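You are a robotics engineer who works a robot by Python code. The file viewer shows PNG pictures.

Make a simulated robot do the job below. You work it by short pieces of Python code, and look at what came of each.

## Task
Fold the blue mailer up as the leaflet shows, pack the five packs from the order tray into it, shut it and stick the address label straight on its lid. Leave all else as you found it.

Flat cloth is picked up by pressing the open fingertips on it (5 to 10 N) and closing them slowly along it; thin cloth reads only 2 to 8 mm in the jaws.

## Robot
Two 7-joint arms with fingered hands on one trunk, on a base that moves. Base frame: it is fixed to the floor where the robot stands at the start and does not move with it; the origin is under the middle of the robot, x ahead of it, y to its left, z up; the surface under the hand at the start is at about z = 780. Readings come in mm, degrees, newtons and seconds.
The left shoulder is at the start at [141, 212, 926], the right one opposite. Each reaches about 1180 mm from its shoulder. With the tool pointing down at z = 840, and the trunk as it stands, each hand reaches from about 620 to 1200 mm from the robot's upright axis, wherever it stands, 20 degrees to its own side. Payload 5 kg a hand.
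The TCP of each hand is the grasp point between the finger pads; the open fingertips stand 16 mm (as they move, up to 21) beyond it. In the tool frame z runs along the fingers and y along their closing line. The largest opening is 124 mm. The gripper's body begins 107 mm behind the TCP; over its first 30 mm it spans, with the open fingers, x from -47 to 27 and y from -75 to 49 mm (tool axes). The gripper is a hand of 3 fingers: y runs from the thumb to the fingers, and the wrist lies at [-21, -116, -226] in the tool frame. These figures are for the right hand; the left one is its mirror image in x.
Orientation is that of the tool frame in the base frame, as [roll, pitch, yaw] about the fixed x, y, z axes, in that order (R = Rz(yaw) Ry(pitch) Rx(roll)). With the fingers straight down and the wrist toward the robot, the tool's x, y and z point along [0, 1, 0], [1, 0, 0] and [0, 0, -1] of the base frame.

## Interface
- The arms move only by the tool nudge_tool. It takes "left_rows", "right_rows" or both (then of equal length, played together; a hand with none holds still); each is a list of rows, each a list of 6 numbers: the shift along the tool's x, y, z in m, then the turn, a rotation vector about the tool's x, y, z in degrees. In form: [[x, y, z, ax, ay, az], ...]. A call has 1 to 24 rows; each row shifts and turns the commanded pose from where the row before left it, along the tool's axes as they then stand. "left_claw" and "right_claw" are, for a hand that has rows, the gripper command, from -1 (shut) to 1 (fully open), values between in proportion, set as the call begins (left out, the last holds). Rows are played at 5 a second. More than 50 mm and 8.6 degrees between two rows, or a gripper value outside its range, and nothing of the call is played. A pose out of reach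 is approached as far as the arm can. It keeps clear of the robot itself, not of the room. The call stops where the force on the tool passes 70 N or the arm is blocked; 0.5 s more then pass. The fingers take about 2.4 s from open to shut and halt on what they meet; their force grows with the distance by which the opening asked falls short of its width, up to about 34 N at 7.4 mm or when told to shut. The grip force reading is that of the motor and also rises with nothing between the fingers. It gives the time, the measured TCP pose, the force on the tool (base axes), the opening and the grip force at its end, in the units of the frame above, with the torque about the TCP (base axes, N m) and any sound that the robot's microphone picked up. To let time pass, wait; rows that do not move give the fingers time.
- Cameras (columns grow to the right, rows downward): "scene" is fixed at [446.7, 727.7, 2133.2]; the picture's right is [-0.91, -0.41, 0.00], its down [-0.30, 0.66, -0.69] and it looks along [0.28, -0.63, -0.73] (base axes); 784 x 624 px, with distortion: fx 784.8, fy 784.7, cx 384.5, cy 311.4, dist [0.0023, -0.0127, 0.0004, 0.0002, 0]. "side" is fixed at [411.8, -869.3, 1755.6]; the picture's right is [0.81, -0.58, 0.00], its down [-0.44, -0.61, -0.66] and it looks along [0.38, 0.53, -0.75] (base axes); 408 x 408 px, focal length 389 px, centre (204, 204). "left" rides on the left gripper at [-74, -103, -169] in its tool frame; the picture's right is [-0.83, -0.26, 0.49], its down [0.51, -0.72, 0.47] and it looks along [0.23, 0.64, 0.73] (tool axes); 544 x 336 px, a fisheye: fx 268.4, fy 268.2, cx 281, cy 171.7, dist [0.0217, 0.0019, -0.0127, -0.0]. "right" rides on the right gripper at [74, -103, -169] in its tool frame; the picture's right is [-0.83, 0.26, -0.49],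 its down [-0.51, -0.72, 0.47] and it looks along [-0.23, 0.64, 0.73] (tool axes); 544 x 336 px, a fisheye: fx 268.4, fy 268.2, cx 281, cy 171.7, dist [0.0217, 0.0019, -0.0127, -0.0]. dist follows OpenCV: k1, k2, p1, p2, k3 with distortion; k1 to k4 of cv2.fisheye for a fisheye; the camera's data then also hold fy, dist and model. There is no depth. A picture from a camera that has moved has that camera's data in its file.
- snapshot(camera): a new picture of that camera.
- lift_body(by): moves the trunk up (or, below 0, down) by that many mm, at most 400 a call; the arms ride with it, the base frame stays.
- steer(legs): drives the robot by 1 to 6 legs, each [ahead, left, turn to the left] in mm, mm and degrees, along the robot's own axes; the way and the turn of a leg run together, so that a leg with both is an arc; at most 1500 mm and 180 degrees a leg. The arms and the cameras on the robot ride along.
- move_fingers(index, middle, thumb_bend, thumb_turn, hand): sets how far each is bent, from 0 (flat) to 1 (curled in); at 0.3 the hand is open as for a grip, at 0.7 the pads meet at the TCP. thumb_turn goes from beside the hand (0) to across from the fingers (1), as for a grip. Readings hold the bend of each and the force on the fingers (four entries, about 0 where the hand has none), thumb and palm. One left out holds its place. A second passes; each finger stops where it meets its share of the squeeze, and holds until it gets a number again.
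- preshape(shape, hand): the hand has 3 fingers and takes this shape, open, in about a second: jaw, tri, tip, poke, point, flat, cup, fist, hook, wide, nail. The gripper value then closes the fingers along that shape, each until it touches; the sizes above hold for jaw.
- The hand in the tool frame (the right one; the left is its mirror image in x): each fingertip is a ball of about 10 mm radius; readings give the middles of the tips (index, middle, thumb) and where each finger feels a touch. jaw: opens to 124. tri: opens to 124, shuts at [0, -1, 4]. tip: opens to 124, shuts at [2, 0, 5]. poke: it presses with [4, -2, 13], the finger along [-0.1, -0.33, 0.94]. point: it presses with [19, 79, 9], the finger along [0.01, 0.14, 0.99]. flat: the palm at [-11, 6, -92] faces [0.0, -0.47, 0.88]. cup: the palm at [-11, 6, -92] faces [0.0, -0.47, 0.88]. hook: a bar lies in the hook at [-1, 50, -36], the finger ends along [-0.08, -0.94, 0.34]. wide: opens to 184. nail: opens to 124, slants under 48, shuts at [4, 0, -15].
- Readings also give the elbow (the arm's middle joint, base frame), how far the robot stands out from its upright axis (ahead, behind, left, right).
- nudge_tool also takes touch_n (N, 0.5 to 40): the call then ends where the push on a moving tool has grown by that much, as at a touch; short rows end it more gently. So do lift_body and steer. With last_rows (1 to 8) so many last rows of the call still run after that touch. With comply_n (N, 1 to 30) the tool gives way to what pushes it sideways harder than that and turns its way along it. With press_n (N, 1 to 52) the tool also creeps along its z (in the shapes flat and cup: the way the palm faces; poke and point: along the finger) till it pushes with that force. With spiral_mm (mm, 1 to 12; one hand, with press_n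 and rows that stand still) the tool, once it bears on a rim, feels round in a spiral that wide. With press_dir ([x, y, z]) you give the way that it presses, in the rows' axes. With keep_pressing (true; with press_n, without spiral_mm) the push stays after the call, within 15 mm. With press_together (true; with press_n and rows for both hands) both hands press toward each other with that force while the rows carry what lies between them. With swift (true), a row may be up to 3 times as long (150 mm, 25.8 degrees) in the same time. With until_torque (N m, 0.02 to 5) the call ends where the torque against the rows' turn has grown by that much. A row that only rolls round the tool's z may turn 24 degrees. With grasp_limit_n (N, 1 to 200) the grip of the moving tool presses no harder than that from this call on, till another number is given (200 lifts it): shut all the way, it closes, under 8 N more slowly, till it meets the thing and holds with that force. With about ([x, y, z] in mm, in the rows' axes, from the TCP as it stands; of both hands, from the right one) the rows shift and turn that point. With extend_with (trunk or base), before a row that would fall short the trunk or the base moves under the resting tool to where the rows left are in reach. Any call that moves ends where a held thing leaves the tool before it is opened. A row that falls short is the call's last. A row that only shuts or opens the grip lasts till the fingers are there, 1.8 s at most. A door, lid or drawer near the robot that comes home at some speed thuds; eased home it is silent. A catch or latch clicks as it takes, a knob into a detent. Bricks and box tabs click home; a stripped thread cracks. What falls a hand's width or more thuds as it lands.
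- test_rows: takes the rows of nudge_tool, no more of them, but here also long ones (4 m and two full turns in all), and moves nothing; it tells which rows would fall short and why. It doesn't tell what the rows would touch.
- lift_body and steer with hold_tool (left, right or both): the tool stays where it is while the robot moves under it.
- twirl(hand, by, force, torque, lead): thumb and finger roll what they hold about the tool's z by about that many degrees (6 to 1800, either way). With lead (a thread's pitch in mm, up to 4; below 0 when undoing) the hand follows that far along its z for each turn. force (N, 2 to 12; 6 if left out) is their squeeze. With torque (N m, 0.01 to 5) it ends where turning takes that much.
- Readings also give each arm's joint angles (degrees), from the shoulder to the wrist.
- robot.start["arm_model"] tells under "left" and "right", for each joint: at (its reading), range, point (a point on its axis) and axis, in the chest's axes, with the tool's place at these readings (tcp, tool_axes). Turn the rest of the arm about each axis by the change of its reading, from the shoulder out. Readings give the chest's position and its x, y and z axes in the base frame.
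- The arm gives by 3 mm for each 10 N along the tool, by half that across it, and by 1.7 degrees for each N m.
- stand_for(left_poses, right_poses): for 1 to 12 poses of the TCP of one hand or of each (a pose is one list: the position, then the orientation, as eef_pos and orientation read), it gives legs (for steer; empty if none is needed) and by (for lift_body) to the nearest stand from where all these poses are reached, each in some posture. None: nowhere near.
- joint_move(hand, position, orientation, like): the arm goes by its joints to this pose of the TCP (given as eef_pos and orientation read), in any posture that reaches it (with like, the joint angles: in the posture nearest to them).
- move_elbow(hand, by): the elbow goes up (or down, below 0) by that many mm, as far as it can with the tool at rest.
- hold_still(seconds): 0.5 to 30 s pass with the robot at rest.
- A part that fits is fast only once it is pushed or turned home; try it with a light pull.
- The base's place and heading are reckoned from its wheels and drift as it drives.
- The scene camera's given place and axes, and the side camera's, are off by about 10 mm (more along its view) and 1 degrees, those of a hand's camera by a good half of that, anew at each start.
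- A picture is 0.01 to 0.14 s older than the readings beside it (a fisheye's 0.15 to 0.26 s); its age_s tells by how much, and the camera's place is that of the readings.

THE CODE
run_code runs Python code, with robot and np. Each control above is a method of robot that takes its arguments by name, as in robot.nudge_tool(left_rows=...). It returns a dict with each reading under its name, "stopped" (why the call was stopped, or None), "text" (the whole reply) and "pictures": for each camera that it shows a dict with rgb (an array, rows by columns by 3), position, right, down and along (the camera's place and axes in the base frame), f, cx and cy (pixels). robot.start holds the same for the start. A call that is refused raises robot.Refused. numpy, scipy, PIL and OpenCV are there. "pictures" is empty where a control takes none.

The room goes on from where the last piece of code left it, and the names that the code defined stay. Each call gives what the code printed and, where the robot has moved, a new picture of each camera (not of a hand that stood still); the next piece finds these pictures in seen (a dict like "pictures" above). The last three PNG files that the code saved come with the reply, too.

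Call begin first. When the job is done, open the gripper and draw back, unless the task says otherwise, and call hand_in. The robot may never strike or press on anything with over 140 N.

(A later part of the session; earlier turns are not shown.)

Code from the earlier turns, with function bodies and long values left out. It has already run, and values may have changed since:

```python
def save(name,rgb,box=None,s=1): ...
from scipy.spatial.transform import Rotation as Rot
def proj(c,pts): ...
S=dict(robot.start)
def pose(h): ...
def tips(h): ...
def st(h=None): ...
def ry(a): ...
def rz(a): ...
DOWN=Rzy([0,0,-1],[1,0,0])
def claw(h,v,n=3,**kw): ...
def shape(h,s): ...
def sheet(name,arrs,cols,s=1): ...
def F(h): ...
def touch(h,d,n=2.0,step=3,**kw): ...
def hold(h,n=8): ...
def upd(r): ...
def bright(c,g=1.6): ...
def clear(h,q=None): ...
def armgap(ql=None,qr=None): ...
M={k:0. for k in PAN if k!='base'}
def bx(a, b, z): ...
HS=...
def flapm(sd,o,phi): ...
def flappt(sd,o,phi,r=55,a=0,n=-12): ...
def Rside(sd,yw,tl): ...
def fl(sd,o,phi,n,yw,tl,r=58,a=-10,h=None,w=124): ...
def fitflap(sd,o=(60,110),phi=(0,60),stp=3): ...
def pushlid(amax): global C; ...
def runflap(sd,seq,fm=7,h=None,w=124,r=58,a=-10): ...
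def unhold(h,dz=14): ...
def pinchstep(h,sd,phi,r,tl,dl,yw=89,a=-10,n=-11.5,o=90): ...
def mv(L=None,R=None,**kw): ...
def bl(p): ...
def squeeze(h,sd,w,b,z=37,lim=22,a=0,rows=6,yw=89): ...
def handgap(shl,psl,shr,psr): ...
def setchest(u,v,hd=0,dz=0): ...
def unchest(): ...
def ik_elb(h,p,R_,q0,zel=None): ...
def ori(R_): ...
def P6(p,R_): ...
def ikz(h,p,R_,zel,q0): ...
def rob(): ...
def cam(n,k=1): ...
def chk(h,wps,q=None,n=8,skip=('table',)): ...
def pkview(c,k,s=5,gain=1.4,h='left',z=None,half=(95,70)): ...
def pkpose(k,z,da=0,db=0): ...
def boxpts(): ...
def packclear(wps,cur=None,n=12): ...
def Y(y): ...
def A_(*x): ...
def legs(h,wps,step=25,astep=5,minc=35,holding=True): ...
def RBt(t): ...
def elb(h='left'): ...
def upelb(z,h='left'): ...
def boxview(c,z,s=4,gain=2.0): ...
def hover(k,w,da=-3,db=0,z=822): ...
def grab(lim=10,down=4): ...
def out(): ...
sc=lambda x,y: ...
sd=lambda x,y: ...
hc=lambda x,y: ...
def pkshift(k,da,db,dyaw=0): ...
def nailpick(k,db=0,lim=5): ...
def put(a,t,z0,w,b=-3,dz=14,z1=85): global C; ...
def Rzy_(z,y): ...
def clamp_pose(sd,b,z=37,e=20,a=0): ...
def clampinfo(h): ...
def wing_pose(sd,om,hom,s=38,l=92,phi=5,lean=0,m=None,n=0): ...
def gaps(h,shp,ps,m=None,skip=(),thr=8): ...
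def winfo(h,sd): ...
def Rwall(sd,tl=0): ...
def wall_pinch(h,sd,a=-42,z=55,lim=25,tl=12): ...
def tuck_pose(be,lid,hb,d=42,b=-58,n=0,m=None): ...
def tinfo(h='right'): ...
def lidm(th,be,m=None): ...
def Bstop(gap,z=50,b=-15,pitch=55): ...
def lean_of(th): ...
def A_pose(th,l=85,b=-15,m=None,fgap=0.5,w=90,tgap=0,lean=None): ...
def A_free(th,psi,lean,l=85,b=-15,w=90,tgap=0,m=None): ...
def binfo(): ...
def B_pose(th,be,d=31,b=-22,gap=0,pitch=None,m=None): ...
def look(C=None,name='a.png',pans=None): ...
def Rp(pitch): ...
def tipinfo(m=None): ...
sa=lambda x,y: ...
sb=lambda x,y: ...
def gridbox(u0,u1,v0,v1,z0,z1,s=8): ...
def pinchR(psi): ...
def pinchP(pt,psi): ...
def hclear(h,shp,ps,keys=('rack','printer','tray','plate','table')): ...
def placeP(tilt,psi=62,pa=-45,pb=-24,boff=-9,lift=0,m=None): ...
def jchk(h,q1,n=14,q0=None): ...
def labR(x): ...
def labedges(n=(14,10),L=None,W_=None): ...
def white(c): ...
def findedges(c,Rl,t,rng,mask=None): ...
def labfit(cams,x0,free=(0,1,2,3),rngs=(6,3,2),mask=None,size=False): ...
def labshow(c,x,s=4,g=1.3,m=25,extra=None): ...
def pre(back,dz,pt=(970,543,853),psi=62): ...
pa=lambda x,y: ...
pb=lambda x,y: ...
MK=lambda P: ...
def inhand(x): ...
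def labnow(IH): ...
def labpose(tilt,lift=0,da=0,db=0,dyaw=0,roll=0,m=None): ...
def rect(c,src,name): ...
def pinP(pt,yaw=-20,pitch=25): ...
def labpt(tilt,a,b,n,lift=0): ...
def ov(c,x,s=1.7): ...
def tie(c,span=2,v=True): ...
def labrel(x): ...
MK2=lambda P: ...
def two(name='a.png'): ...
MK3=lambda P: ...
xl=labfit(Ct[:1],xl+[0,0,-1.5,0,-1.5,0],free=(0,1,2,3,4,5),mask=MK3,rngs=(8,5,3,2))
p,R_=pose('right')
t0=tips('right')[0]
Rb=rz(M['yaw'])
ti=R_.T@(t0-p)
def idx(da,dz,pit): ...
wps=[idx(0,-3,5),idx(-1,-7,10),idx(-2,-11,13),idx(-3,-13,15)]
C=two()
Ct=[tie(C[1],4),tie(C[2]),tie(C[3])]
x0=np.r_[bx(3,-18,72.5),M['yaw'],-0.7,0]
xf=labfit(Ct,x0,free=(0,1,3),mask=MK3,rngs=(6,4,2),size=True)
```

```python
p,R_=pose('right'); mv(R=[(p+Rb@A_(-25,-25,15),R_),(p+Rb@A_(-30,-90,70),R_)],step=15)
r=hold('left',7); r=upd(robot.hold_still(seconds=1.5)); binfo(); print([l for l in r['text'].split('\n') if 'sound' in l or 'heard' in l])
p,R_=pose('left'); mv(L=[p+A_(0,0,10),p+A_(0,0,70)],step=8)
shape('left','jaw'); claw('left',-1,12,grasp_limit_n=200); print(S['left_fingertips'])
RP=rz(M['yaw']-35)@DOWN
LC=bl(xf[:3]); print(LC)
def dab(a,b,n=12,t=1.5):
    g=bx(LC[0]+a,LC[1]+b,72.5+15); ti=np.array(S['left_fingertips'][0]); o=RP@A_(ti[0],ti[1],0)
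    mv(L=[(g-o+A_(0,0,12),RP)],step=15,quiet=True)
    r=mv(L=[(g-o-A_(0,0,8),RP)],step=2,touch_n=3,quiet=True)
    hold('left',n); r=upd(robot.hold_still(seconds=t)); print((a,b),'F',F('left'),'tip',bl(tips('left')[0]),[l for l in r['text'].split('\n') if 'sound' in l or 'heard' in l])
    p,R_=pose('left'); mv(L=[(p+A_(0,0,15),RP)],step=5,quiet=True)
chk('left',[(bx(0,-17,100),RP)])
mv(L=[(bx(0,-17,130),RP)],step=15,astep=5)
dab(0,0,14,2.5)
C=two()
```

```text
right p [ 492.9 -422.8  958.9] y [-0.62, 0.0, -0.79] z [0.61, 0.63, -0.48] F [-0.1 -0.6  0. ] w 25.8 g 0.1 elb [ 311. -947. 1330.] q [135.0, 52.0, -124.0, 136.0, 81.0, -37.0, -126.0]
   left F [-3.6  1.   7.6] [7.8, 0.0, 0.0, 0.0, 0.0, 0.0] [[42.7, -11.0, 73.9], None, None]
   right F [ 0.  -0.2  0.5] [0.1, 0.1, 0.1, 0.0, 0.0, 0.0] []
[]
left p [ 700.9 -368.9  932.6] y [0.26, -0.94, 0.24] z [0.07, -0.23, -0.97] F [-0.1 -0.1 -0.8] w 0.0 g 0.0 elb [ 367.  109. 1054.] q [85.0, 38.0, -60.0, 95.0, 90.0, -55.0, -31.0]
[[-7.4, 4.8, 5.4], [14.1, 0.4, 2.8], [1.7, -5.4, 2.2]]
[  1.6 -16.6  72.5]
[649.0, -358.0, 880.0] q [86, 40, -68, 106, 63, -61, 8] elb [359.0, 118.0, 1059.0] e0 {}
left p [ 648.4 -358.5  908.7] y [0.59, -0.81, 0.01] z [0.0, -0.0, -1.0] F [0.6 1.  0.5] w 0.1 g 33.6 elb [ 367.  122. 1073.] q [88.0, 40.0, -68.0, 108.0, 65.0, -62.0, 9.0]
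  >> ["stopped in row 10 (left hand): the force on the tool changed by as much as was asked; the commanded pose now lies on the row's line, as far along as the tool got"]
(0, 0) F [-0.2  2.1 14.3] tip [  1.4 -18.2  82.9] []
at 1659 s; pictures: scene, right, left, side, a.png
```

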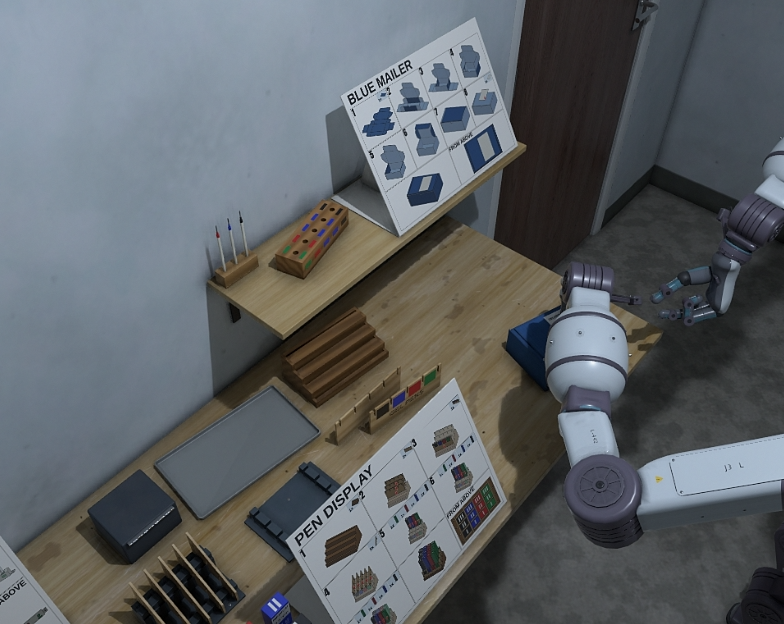

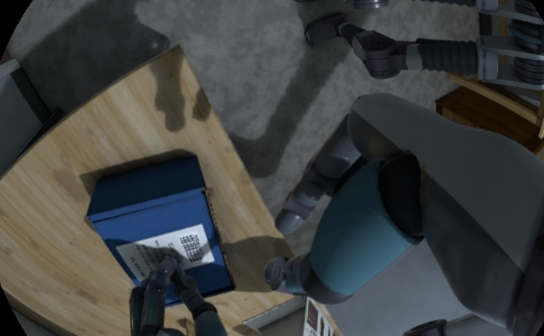

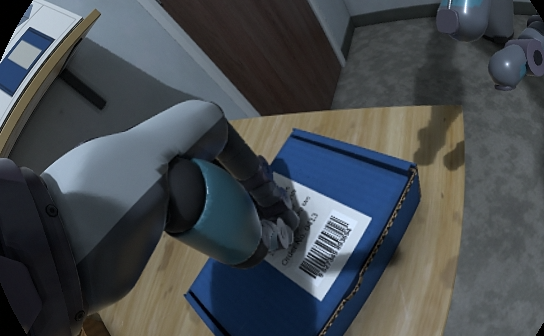

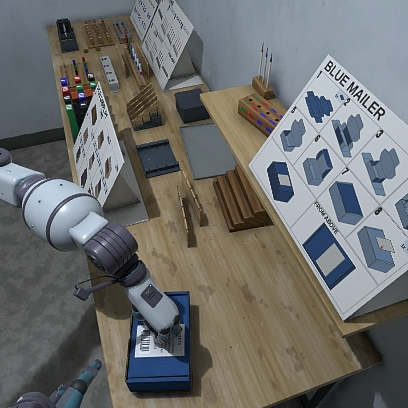

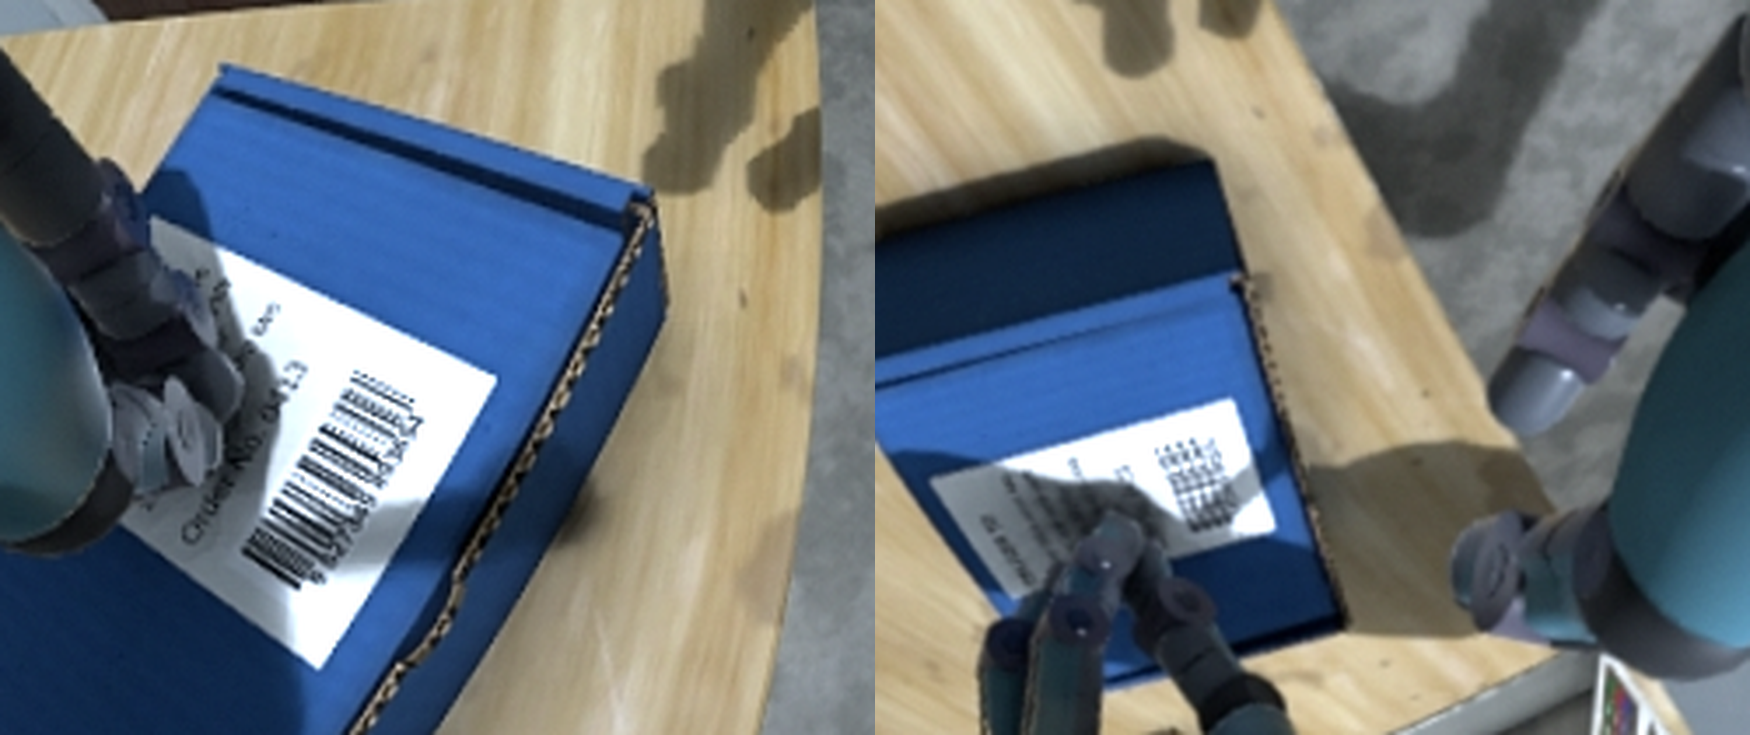

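```python
p,R_=pose('right'); chk('right',[p+A_(20,-130,30)]); mv(R=[p+A_(20,-130,30)],step=20); print(armgap())
import io,contextlib
for a,b in [(22,0),(45,0),(45,26),(15,26),(-15,26),(-45,26),(-45,0),(-22,0),(-45,-26),(-15,-26),(15,-26),(45,-26)]:
    buf=io.StringIO()
    with contextlib.redirect_stdout(buf): dab(a,b,12,1.2)
    print([l for l in buf.getvalue().split('\n') if l and 'stopped in row' not in l])
mv(L=[(bx(20,60,170),RP)],step=15)
C=[cam(n,3) for n in('scene','side','left','right')]
Ct=[tie(C[1],4),tie(C[2]),tie(C[3])]
xf2=labfit(Ct,xf,free=(0,1,3),rngs=(6,4,2)); labrel(xf2)
sheet('a.png',[boxview(Ct[1],72.5,s=4,gain=1.3),boxview(Ct[2],72.5,s=4,gain=1.3)],2)
```

```text
[513.0, -552.0, 988.0] q [142, 71, -126, 132, 100, -46, -156] elb [183.0, -1023.0, 1309.0] e0 {}
right p [ 512.1 -552.4  988.1] y [-0.62, 0.0, -0.79] z [0.61, 0.63, -0.48] F [-0.3 -0.8  0.2] w 25.8 g 0.2 elb [  181. -1030.  1300.] q [136.0, 71.0, -120.0, 132.0, 99.0, -48.0, -155.0]
(262, 'cam', 'hand')
['(22, 0) F [-0.3  0.4 11.3] tip [ 26.4 -16.4  83.4] []']
['(45, 0) F [-0.8  1.5 11.6] tip [ 47.5 -15.8  83.9] []']
['(45, 26) F [ 0.2  0.9 11.8] tip [47.3  7.6 84.3] []']
['(15, 26) F [-0.   1.1 12.3] tip [17.6 10.2 83.9] []']
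['(-15, 26) F [ 0.5  0.2 11.8] tip [-13.7   9.4  82.8] []']
['(-45, 26) F [ 0.4  0.8 10.4] tip [-43.1   8.5  80.8] []']
['(-45, 0) F [-0.5  1.5 10.9] tip [-43.1 -16.3  83.1] []']
['(-22, 0) F [-0.4  1.6 11.4] tip [-21.  -16.4  82.4] []']
['(-45, -26) F [ 0.4  0.8 11.5] tip [-42.4 -43.   82. ] []']
['(-15, -26) F [ 1.   0.3 10.5] tip [-13.3 -41.   81.1] []']
['(15, -26) F [-1.6  3.  11.5] tip [ 16.  -42.1  83.8] []']
['(45, -26) F [ 0.2 -0.3 11.7] tip [ 45.6 -41.7  84.2] []']
left p [ 693.1 -292.7  950.5] y [0.58, -0.81, 0.0] z [0.0, -0.0, -1.0] F [0.2 0.1 0. ] w 0.1 g 33.8 elb [ 353.  135. 1070.] q [87.0, 42.0, -57.0, 103.0, 71.0, -68.0, -2.0]
  tie {'u': 660.4, 'v': -335.6, 'yaw': -18.2}
  tie {'u': 652.8, 'v': -344.4, 'yaw': -19.7}
  tie {'u': 658.4, 'v': -342.4, 'yaw': -19.2}
lab [650.5, -357.3, 852.5, -19.5, -0.7, 0.0, 115.0, 77.0] n [48, 48, 48] med res 0.06
  yaw rel -0.1 (far edge -0.1) tilt -0.7 roll 0.0 farL farR nearL nearR [[58.9, 22.7, 73.2], [58.8, -54.3, 73.2], [-56.1, 22.9, 71.8], [-56.2, -54.1, 71.8]]
at 1740 s; pictures: scene, right, left, side, a.png
```

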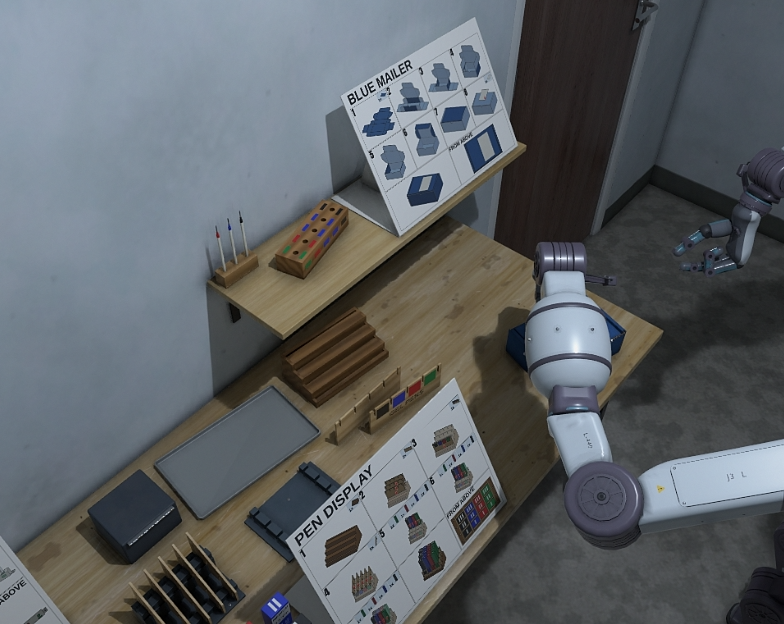

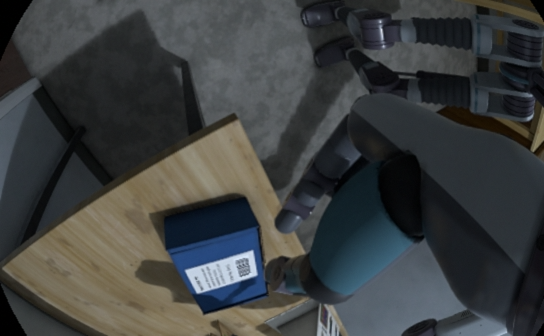

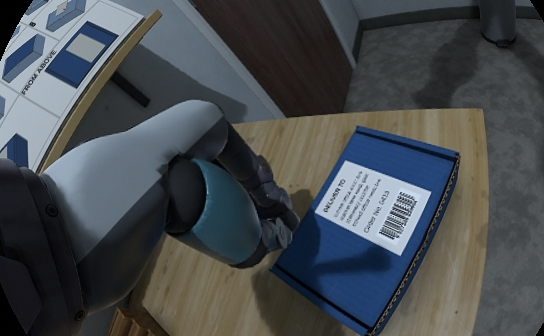

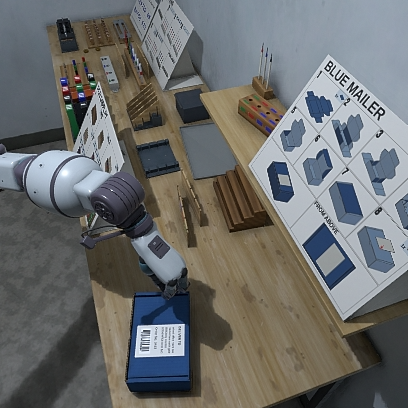

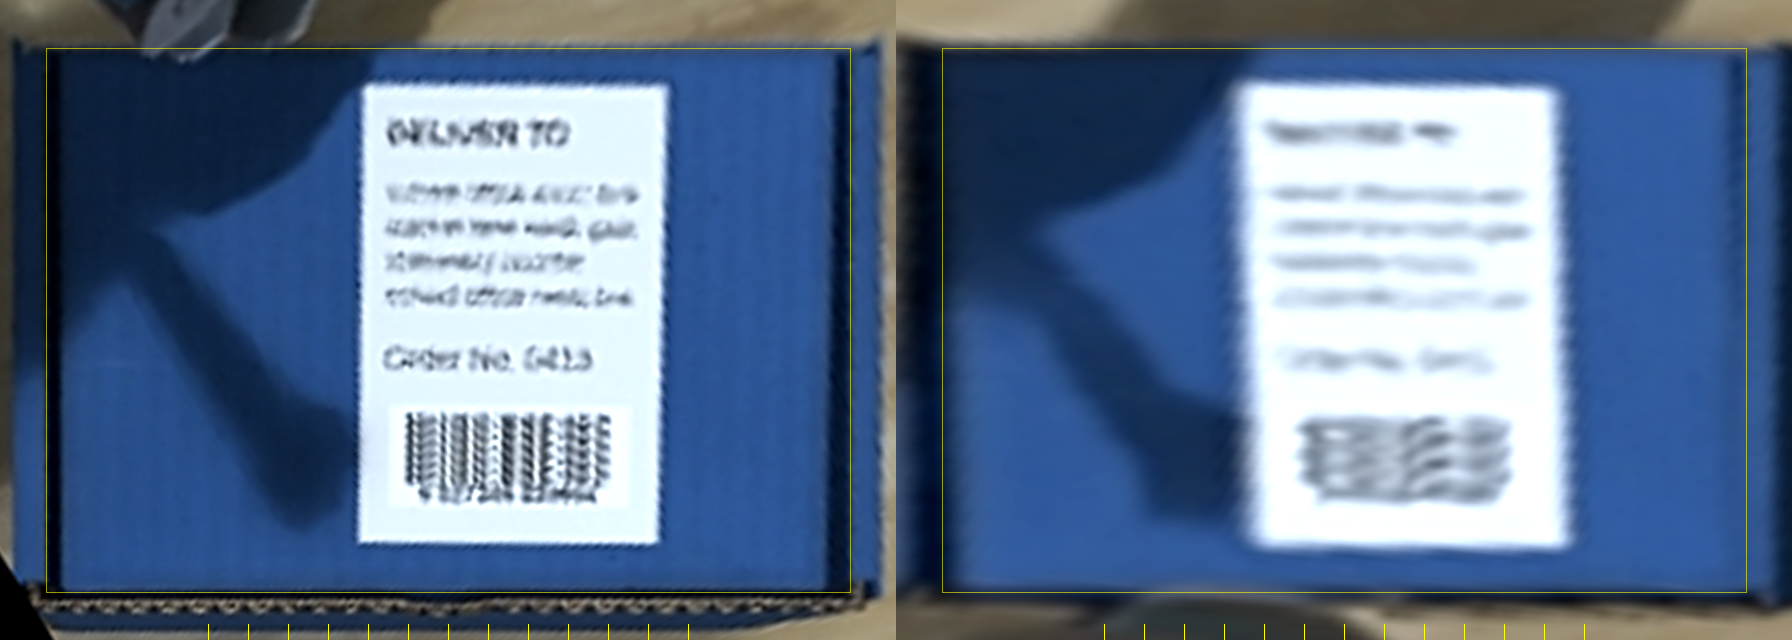

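```python
mv(L=[(bx(0,-17,115),RP)],step=15,quiet=True)
dab(0,0,20,2.0)
r=touch('left',(0,0,-20),n=3,step=2)
hold('left',7); print(bl(tips('left')[0]))
p,R_=pose('left'); d=R_.T@(Rb@A_(0,-1.5,0))/1000
for k in range(2):
    r=upd(robot.nudge_tool(left_rows=[[*map(float,d),0,0,0]]*3+[[0]*6]*2,press_n=7,press_dir=[float(x) for x in R_.T@A_(0,0,-1)],keep_pressing=True))
    print(bl(tips('left')[0]),np.round(Rb.T@F('left'),1))
p,R_=pose('left'); mv(L=[(p+A_(0,0,20),RP),(bx(20,60,170),RP)],step=10)
C=[cam(n,3) for n in('scene','side','left','right')]
Ct=[tie(C[1],4),tie(C[2]),tie(C[3])]
xf3=labfit(Ct,xf2,free=(0,1,3),rngs=(8,4,2)); labrel(xf3)
sheet('a.png',[boxview(Ct[1],72.5,s=4,gain=1.3)],1)
```

```text
>> ["stopped in row 9 (left hand): the force on the tool changed by as much as was asked; the commanded pose now lies on the row's line, as far along as the tool got"]
(0, 0) F [ 0.5  0.8 20.1] tip [  2.9 -17.5  83.1] []
  >> ["stopped in row 4 (left hand): the force on the tool changed by as much as was asked; the commanded pose now lies on the row's line, as far along as the tool got"]
[  1.1 -19.7  82.1]
[  1.7 -24.1  82.9] [-1.9  2.2  6.3]
[  1.7 -27.7  82.7] [-0.2  3.3  8.3]
left p [ 693.5 -291.9  947.7] y [0.58, -0.81, -0.0] z [0.0, 0.0, -1.0] F [-0.1 -0.3  0.2] w 0.1 g 34.6 elb [ 354.  133. 1067.] q [86.0, 41.0, -56.0, 102.0, 71.0, -69.0, -2.0]
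  tie {'u': 661.4, 'v': -335.0, 'yaw': -18.0}
  tie {'u': 654.1, 'v': -340.3, 'yaw': -19.5}
  tie {'u': 658.1, 'v': -341.8, 'yaw': -19.5}
lab [650.5, -357.8, 852.5, -19.8, -0.7, 0.0, 115.0, 77.0] n [48, 48, 48] med res 0.26
  yaw rel -0.4 (far edge -0.4) tilt -0.7 roll 0.0 farL farR nearL nearR [[59.2, 21.9, 73.2], [58.7, -55.1, 73.2], [-55.8, 22.7, 71.8], [-56.3, -54.3, 71.8]]
at 1756 s; pictures: scene, left, side, a.png
```

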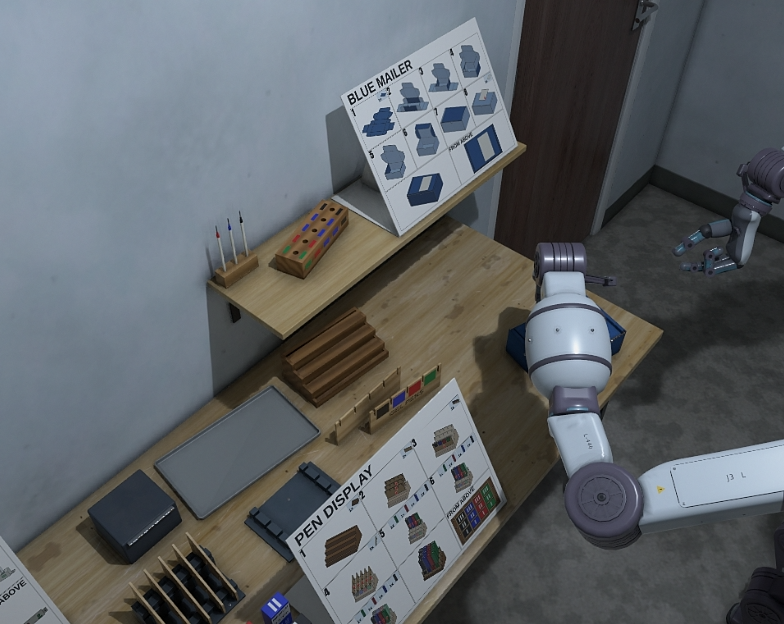

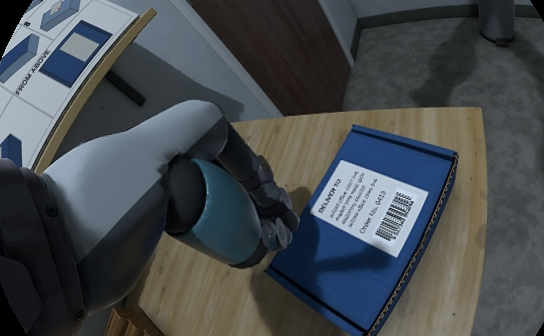

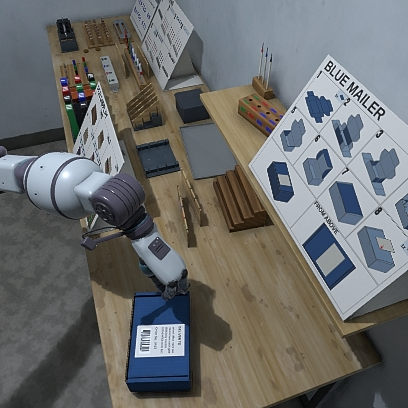

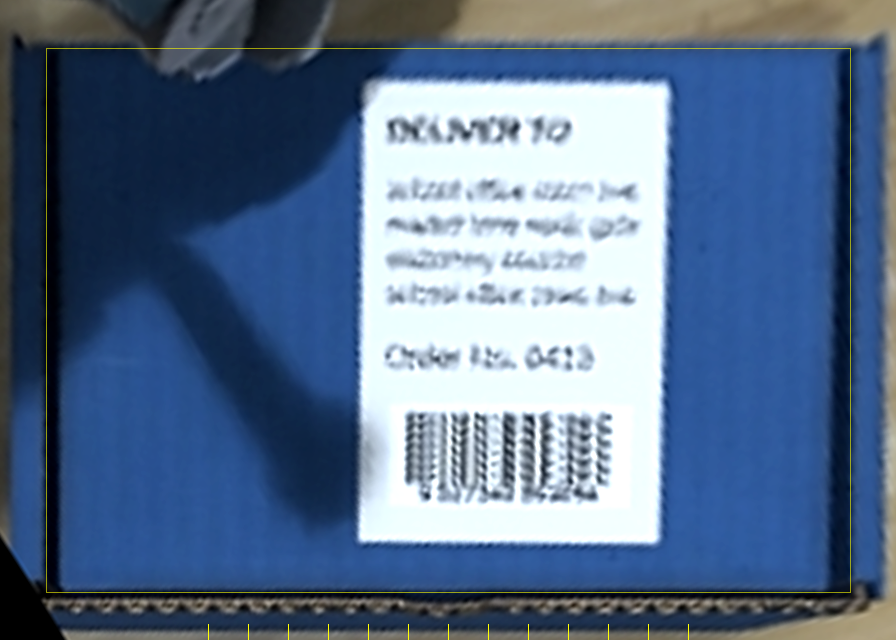

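```python
p,R_=pose('left')
wl=[(p+A_(-20,40,110),R_),(A_(560,-120,1120),rz(-25)@ry(-20)@DOWN)]
chk('left',wl)
legs('left',wl,holding=False)
shape('left','jaw'); shape('right','jaw')
claw('left',1,4,grasp_limit_n=200); claw('right',1,4,grasp_limit_n=200)
upd(robot.hold_still(seconds=5)); st(); print(clear('left'),clear('right'))
C=[cam(n,4) for n in('scene','side')]
s0=robot.start['pictures']
sheet('a.png',[np.clip(s0['scene']['rgb']*1.3,0,255).astype(np.uint8),bright(C[0],1.3)],2,1.2)
sheet('b.png',[np.clip(s0['side']['rgb']*1.3,0,255).astype(np.uint8),bright(C[1],1.3)],2,2.2)
u,v=proj(C[0],np.array([bx(0,0,50)]))[0]; save('c.png',bright(C[0],1.4),(int(u-85),int(v-65),int(u+85),int(v+65)),6)
```

```text
[674.0, -252.0, 1058.0] q [92, 46, -52, 106, 79, -76, -1] elb [351.0, 160.0, 1115.0] e0 {}
[560.0, -120.0, 1120.0] q [75, 79, -38, 136, 62, -54, 36] elb [121.0, 307.0, 1192.0] e0 {}
[673.0, -252.0, 1056.0] w 0.1 elb [353.0, 161.0, 1114.0] [92, 45, -52, 106, 79, -76, -1] {}
[560.0, -121.0, 1120.0] w 0.1 elb [122.0, 304.0, 1191.0] [75, 79, -37, 136, 62, -54, 37] {}
left p [ 559.2 -120.6 1120.1] y [0.85, -0.4, 0.34] z [0.3, -0.14, -0.94] F [-0.3 -0.5 -0.5] w 117.0 g 0.0 elb [ 122.  304. 1191.] q [75.0, 79.0, -38.0, 136.0, 62.0, -54.0, 37.0]
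right p [ 511.8 -551.6  988.9] y [-0.62, 0.0, -0.79] z [0.61, 0.63, -0.48] F [ 1.  -0.1 -0.2] w 117.8 g 0.0 elb [  182. -1026.  1290.] q [137.0, 72.0, -120.0, 132.0, 100.0, -49.0, -155.0]
{} {}
at 1769 s; pictures: scene, right, left, side, a.png, b.png, c.png
```

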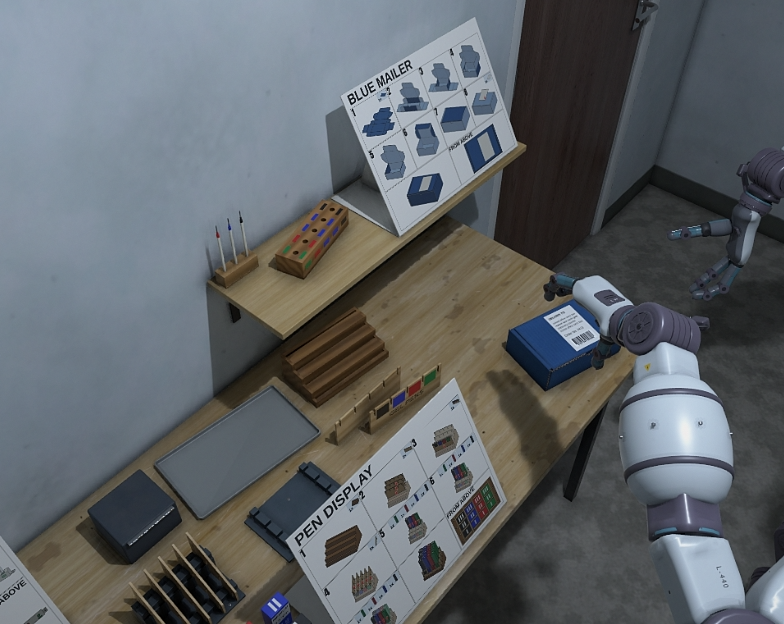

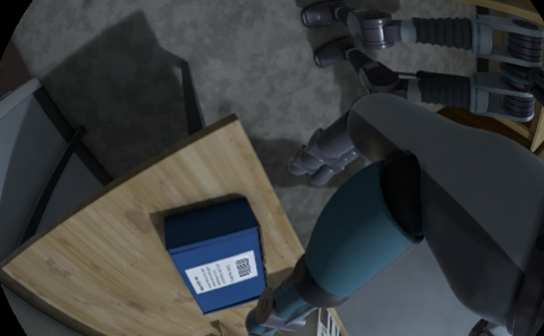

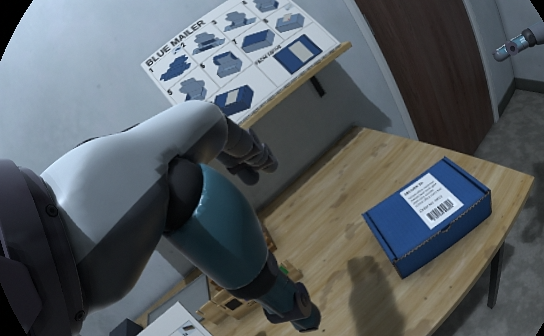

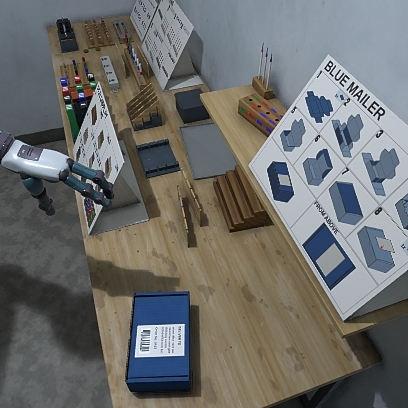

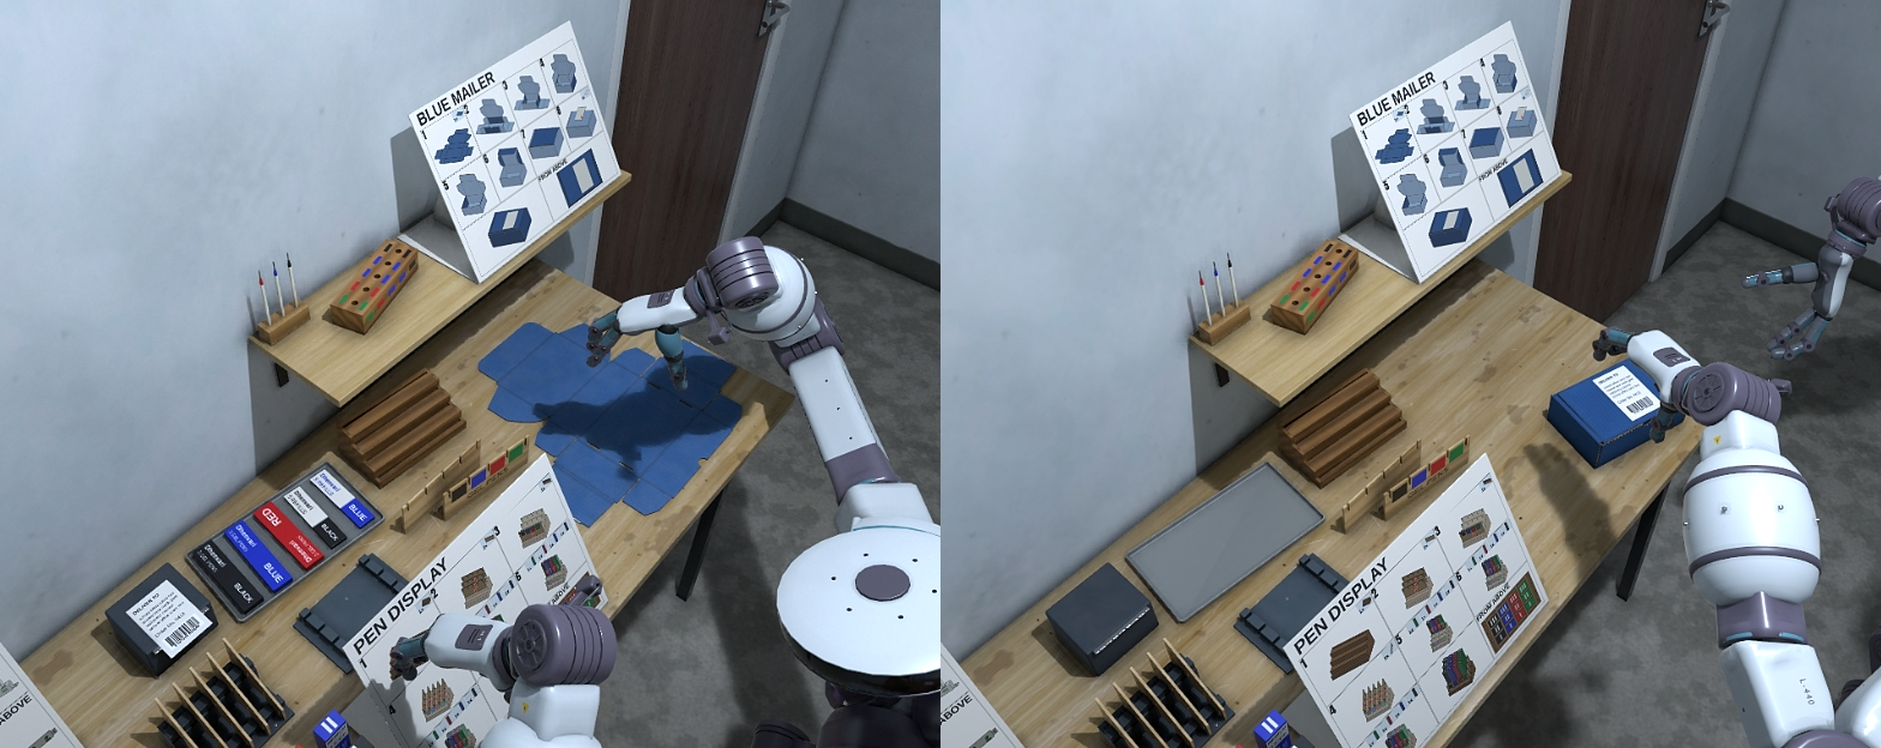

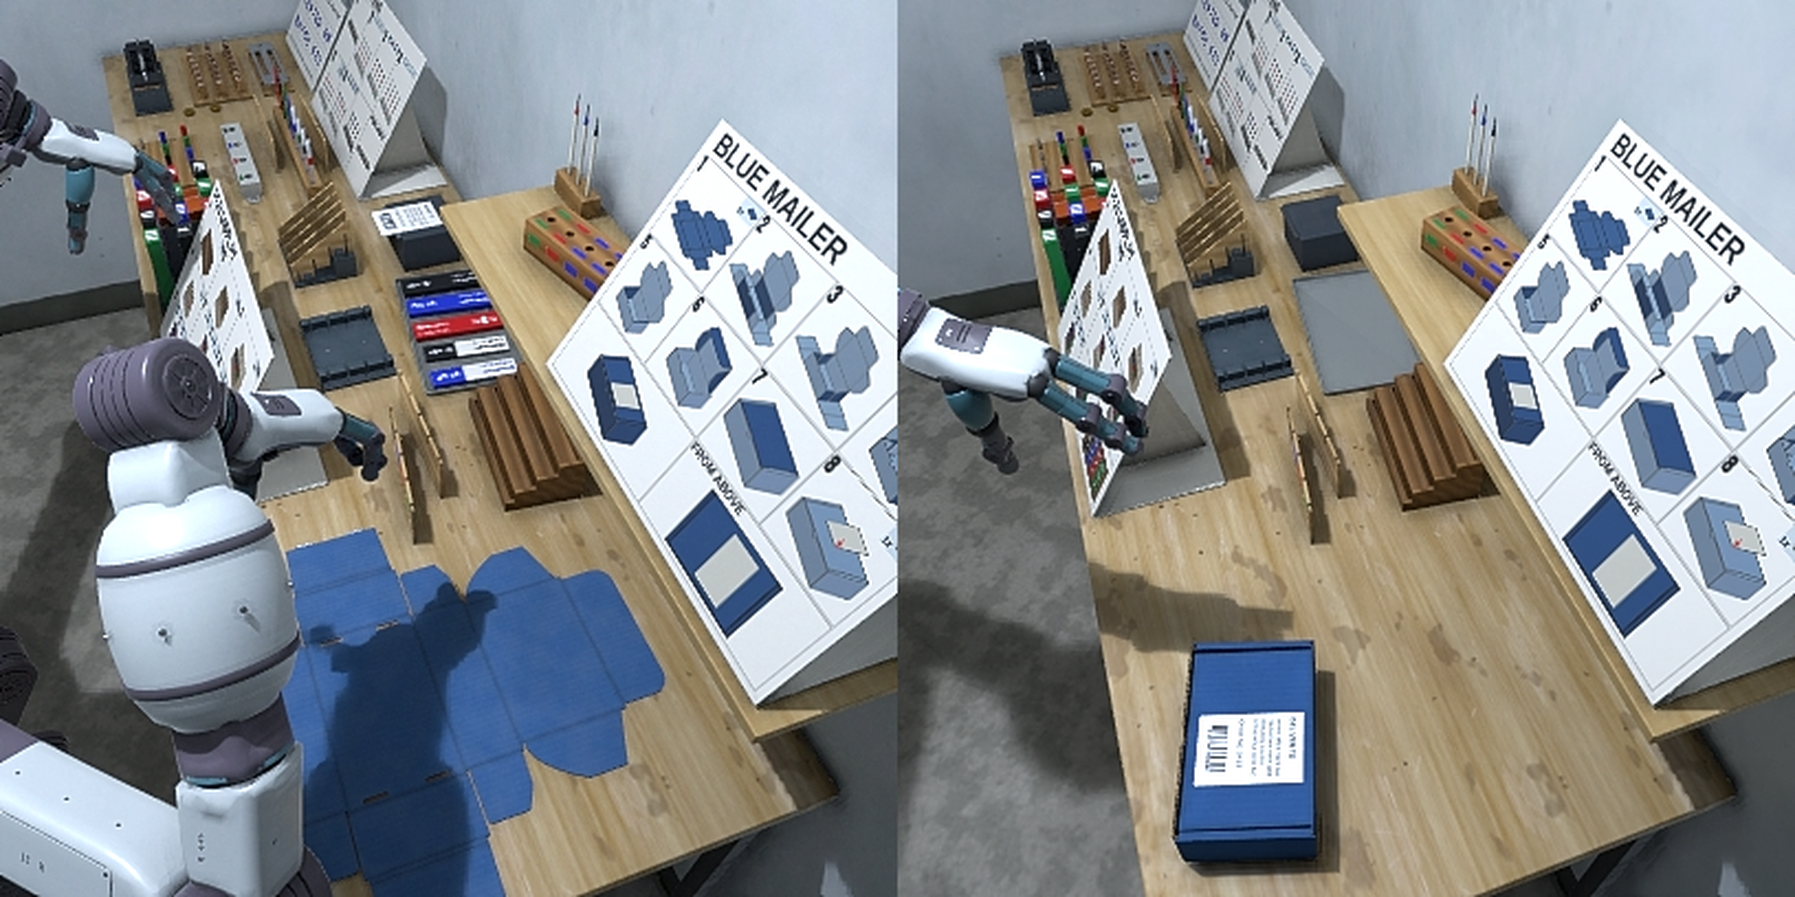

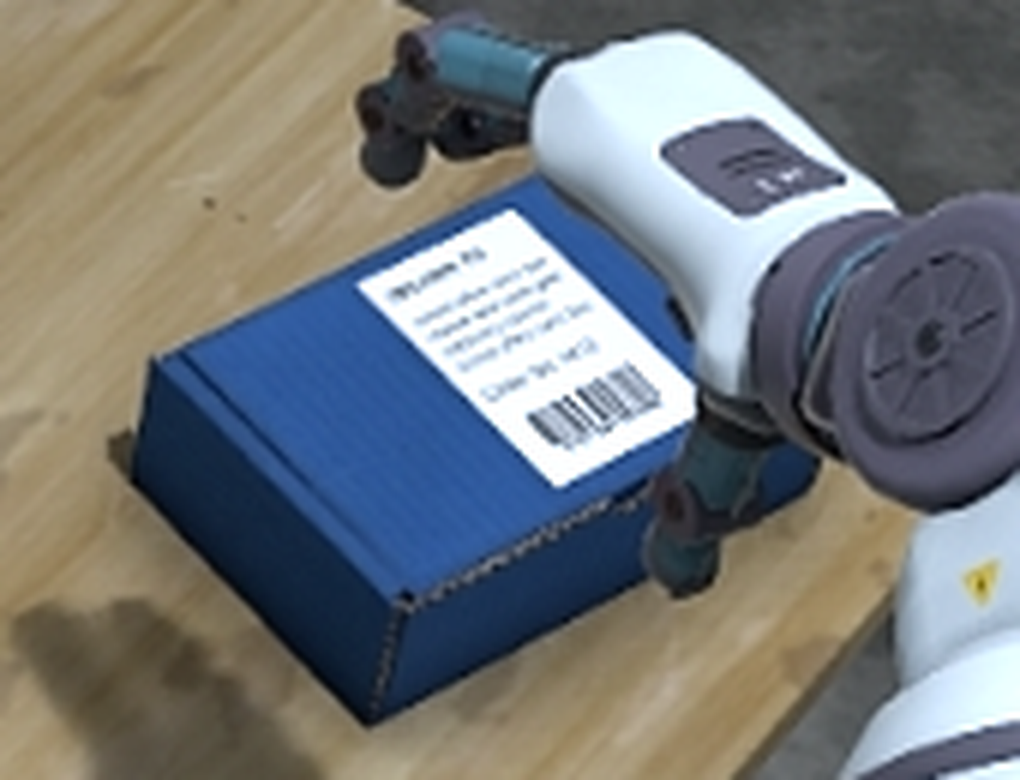

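Request:
hand_in()

```text
Handed in.
```

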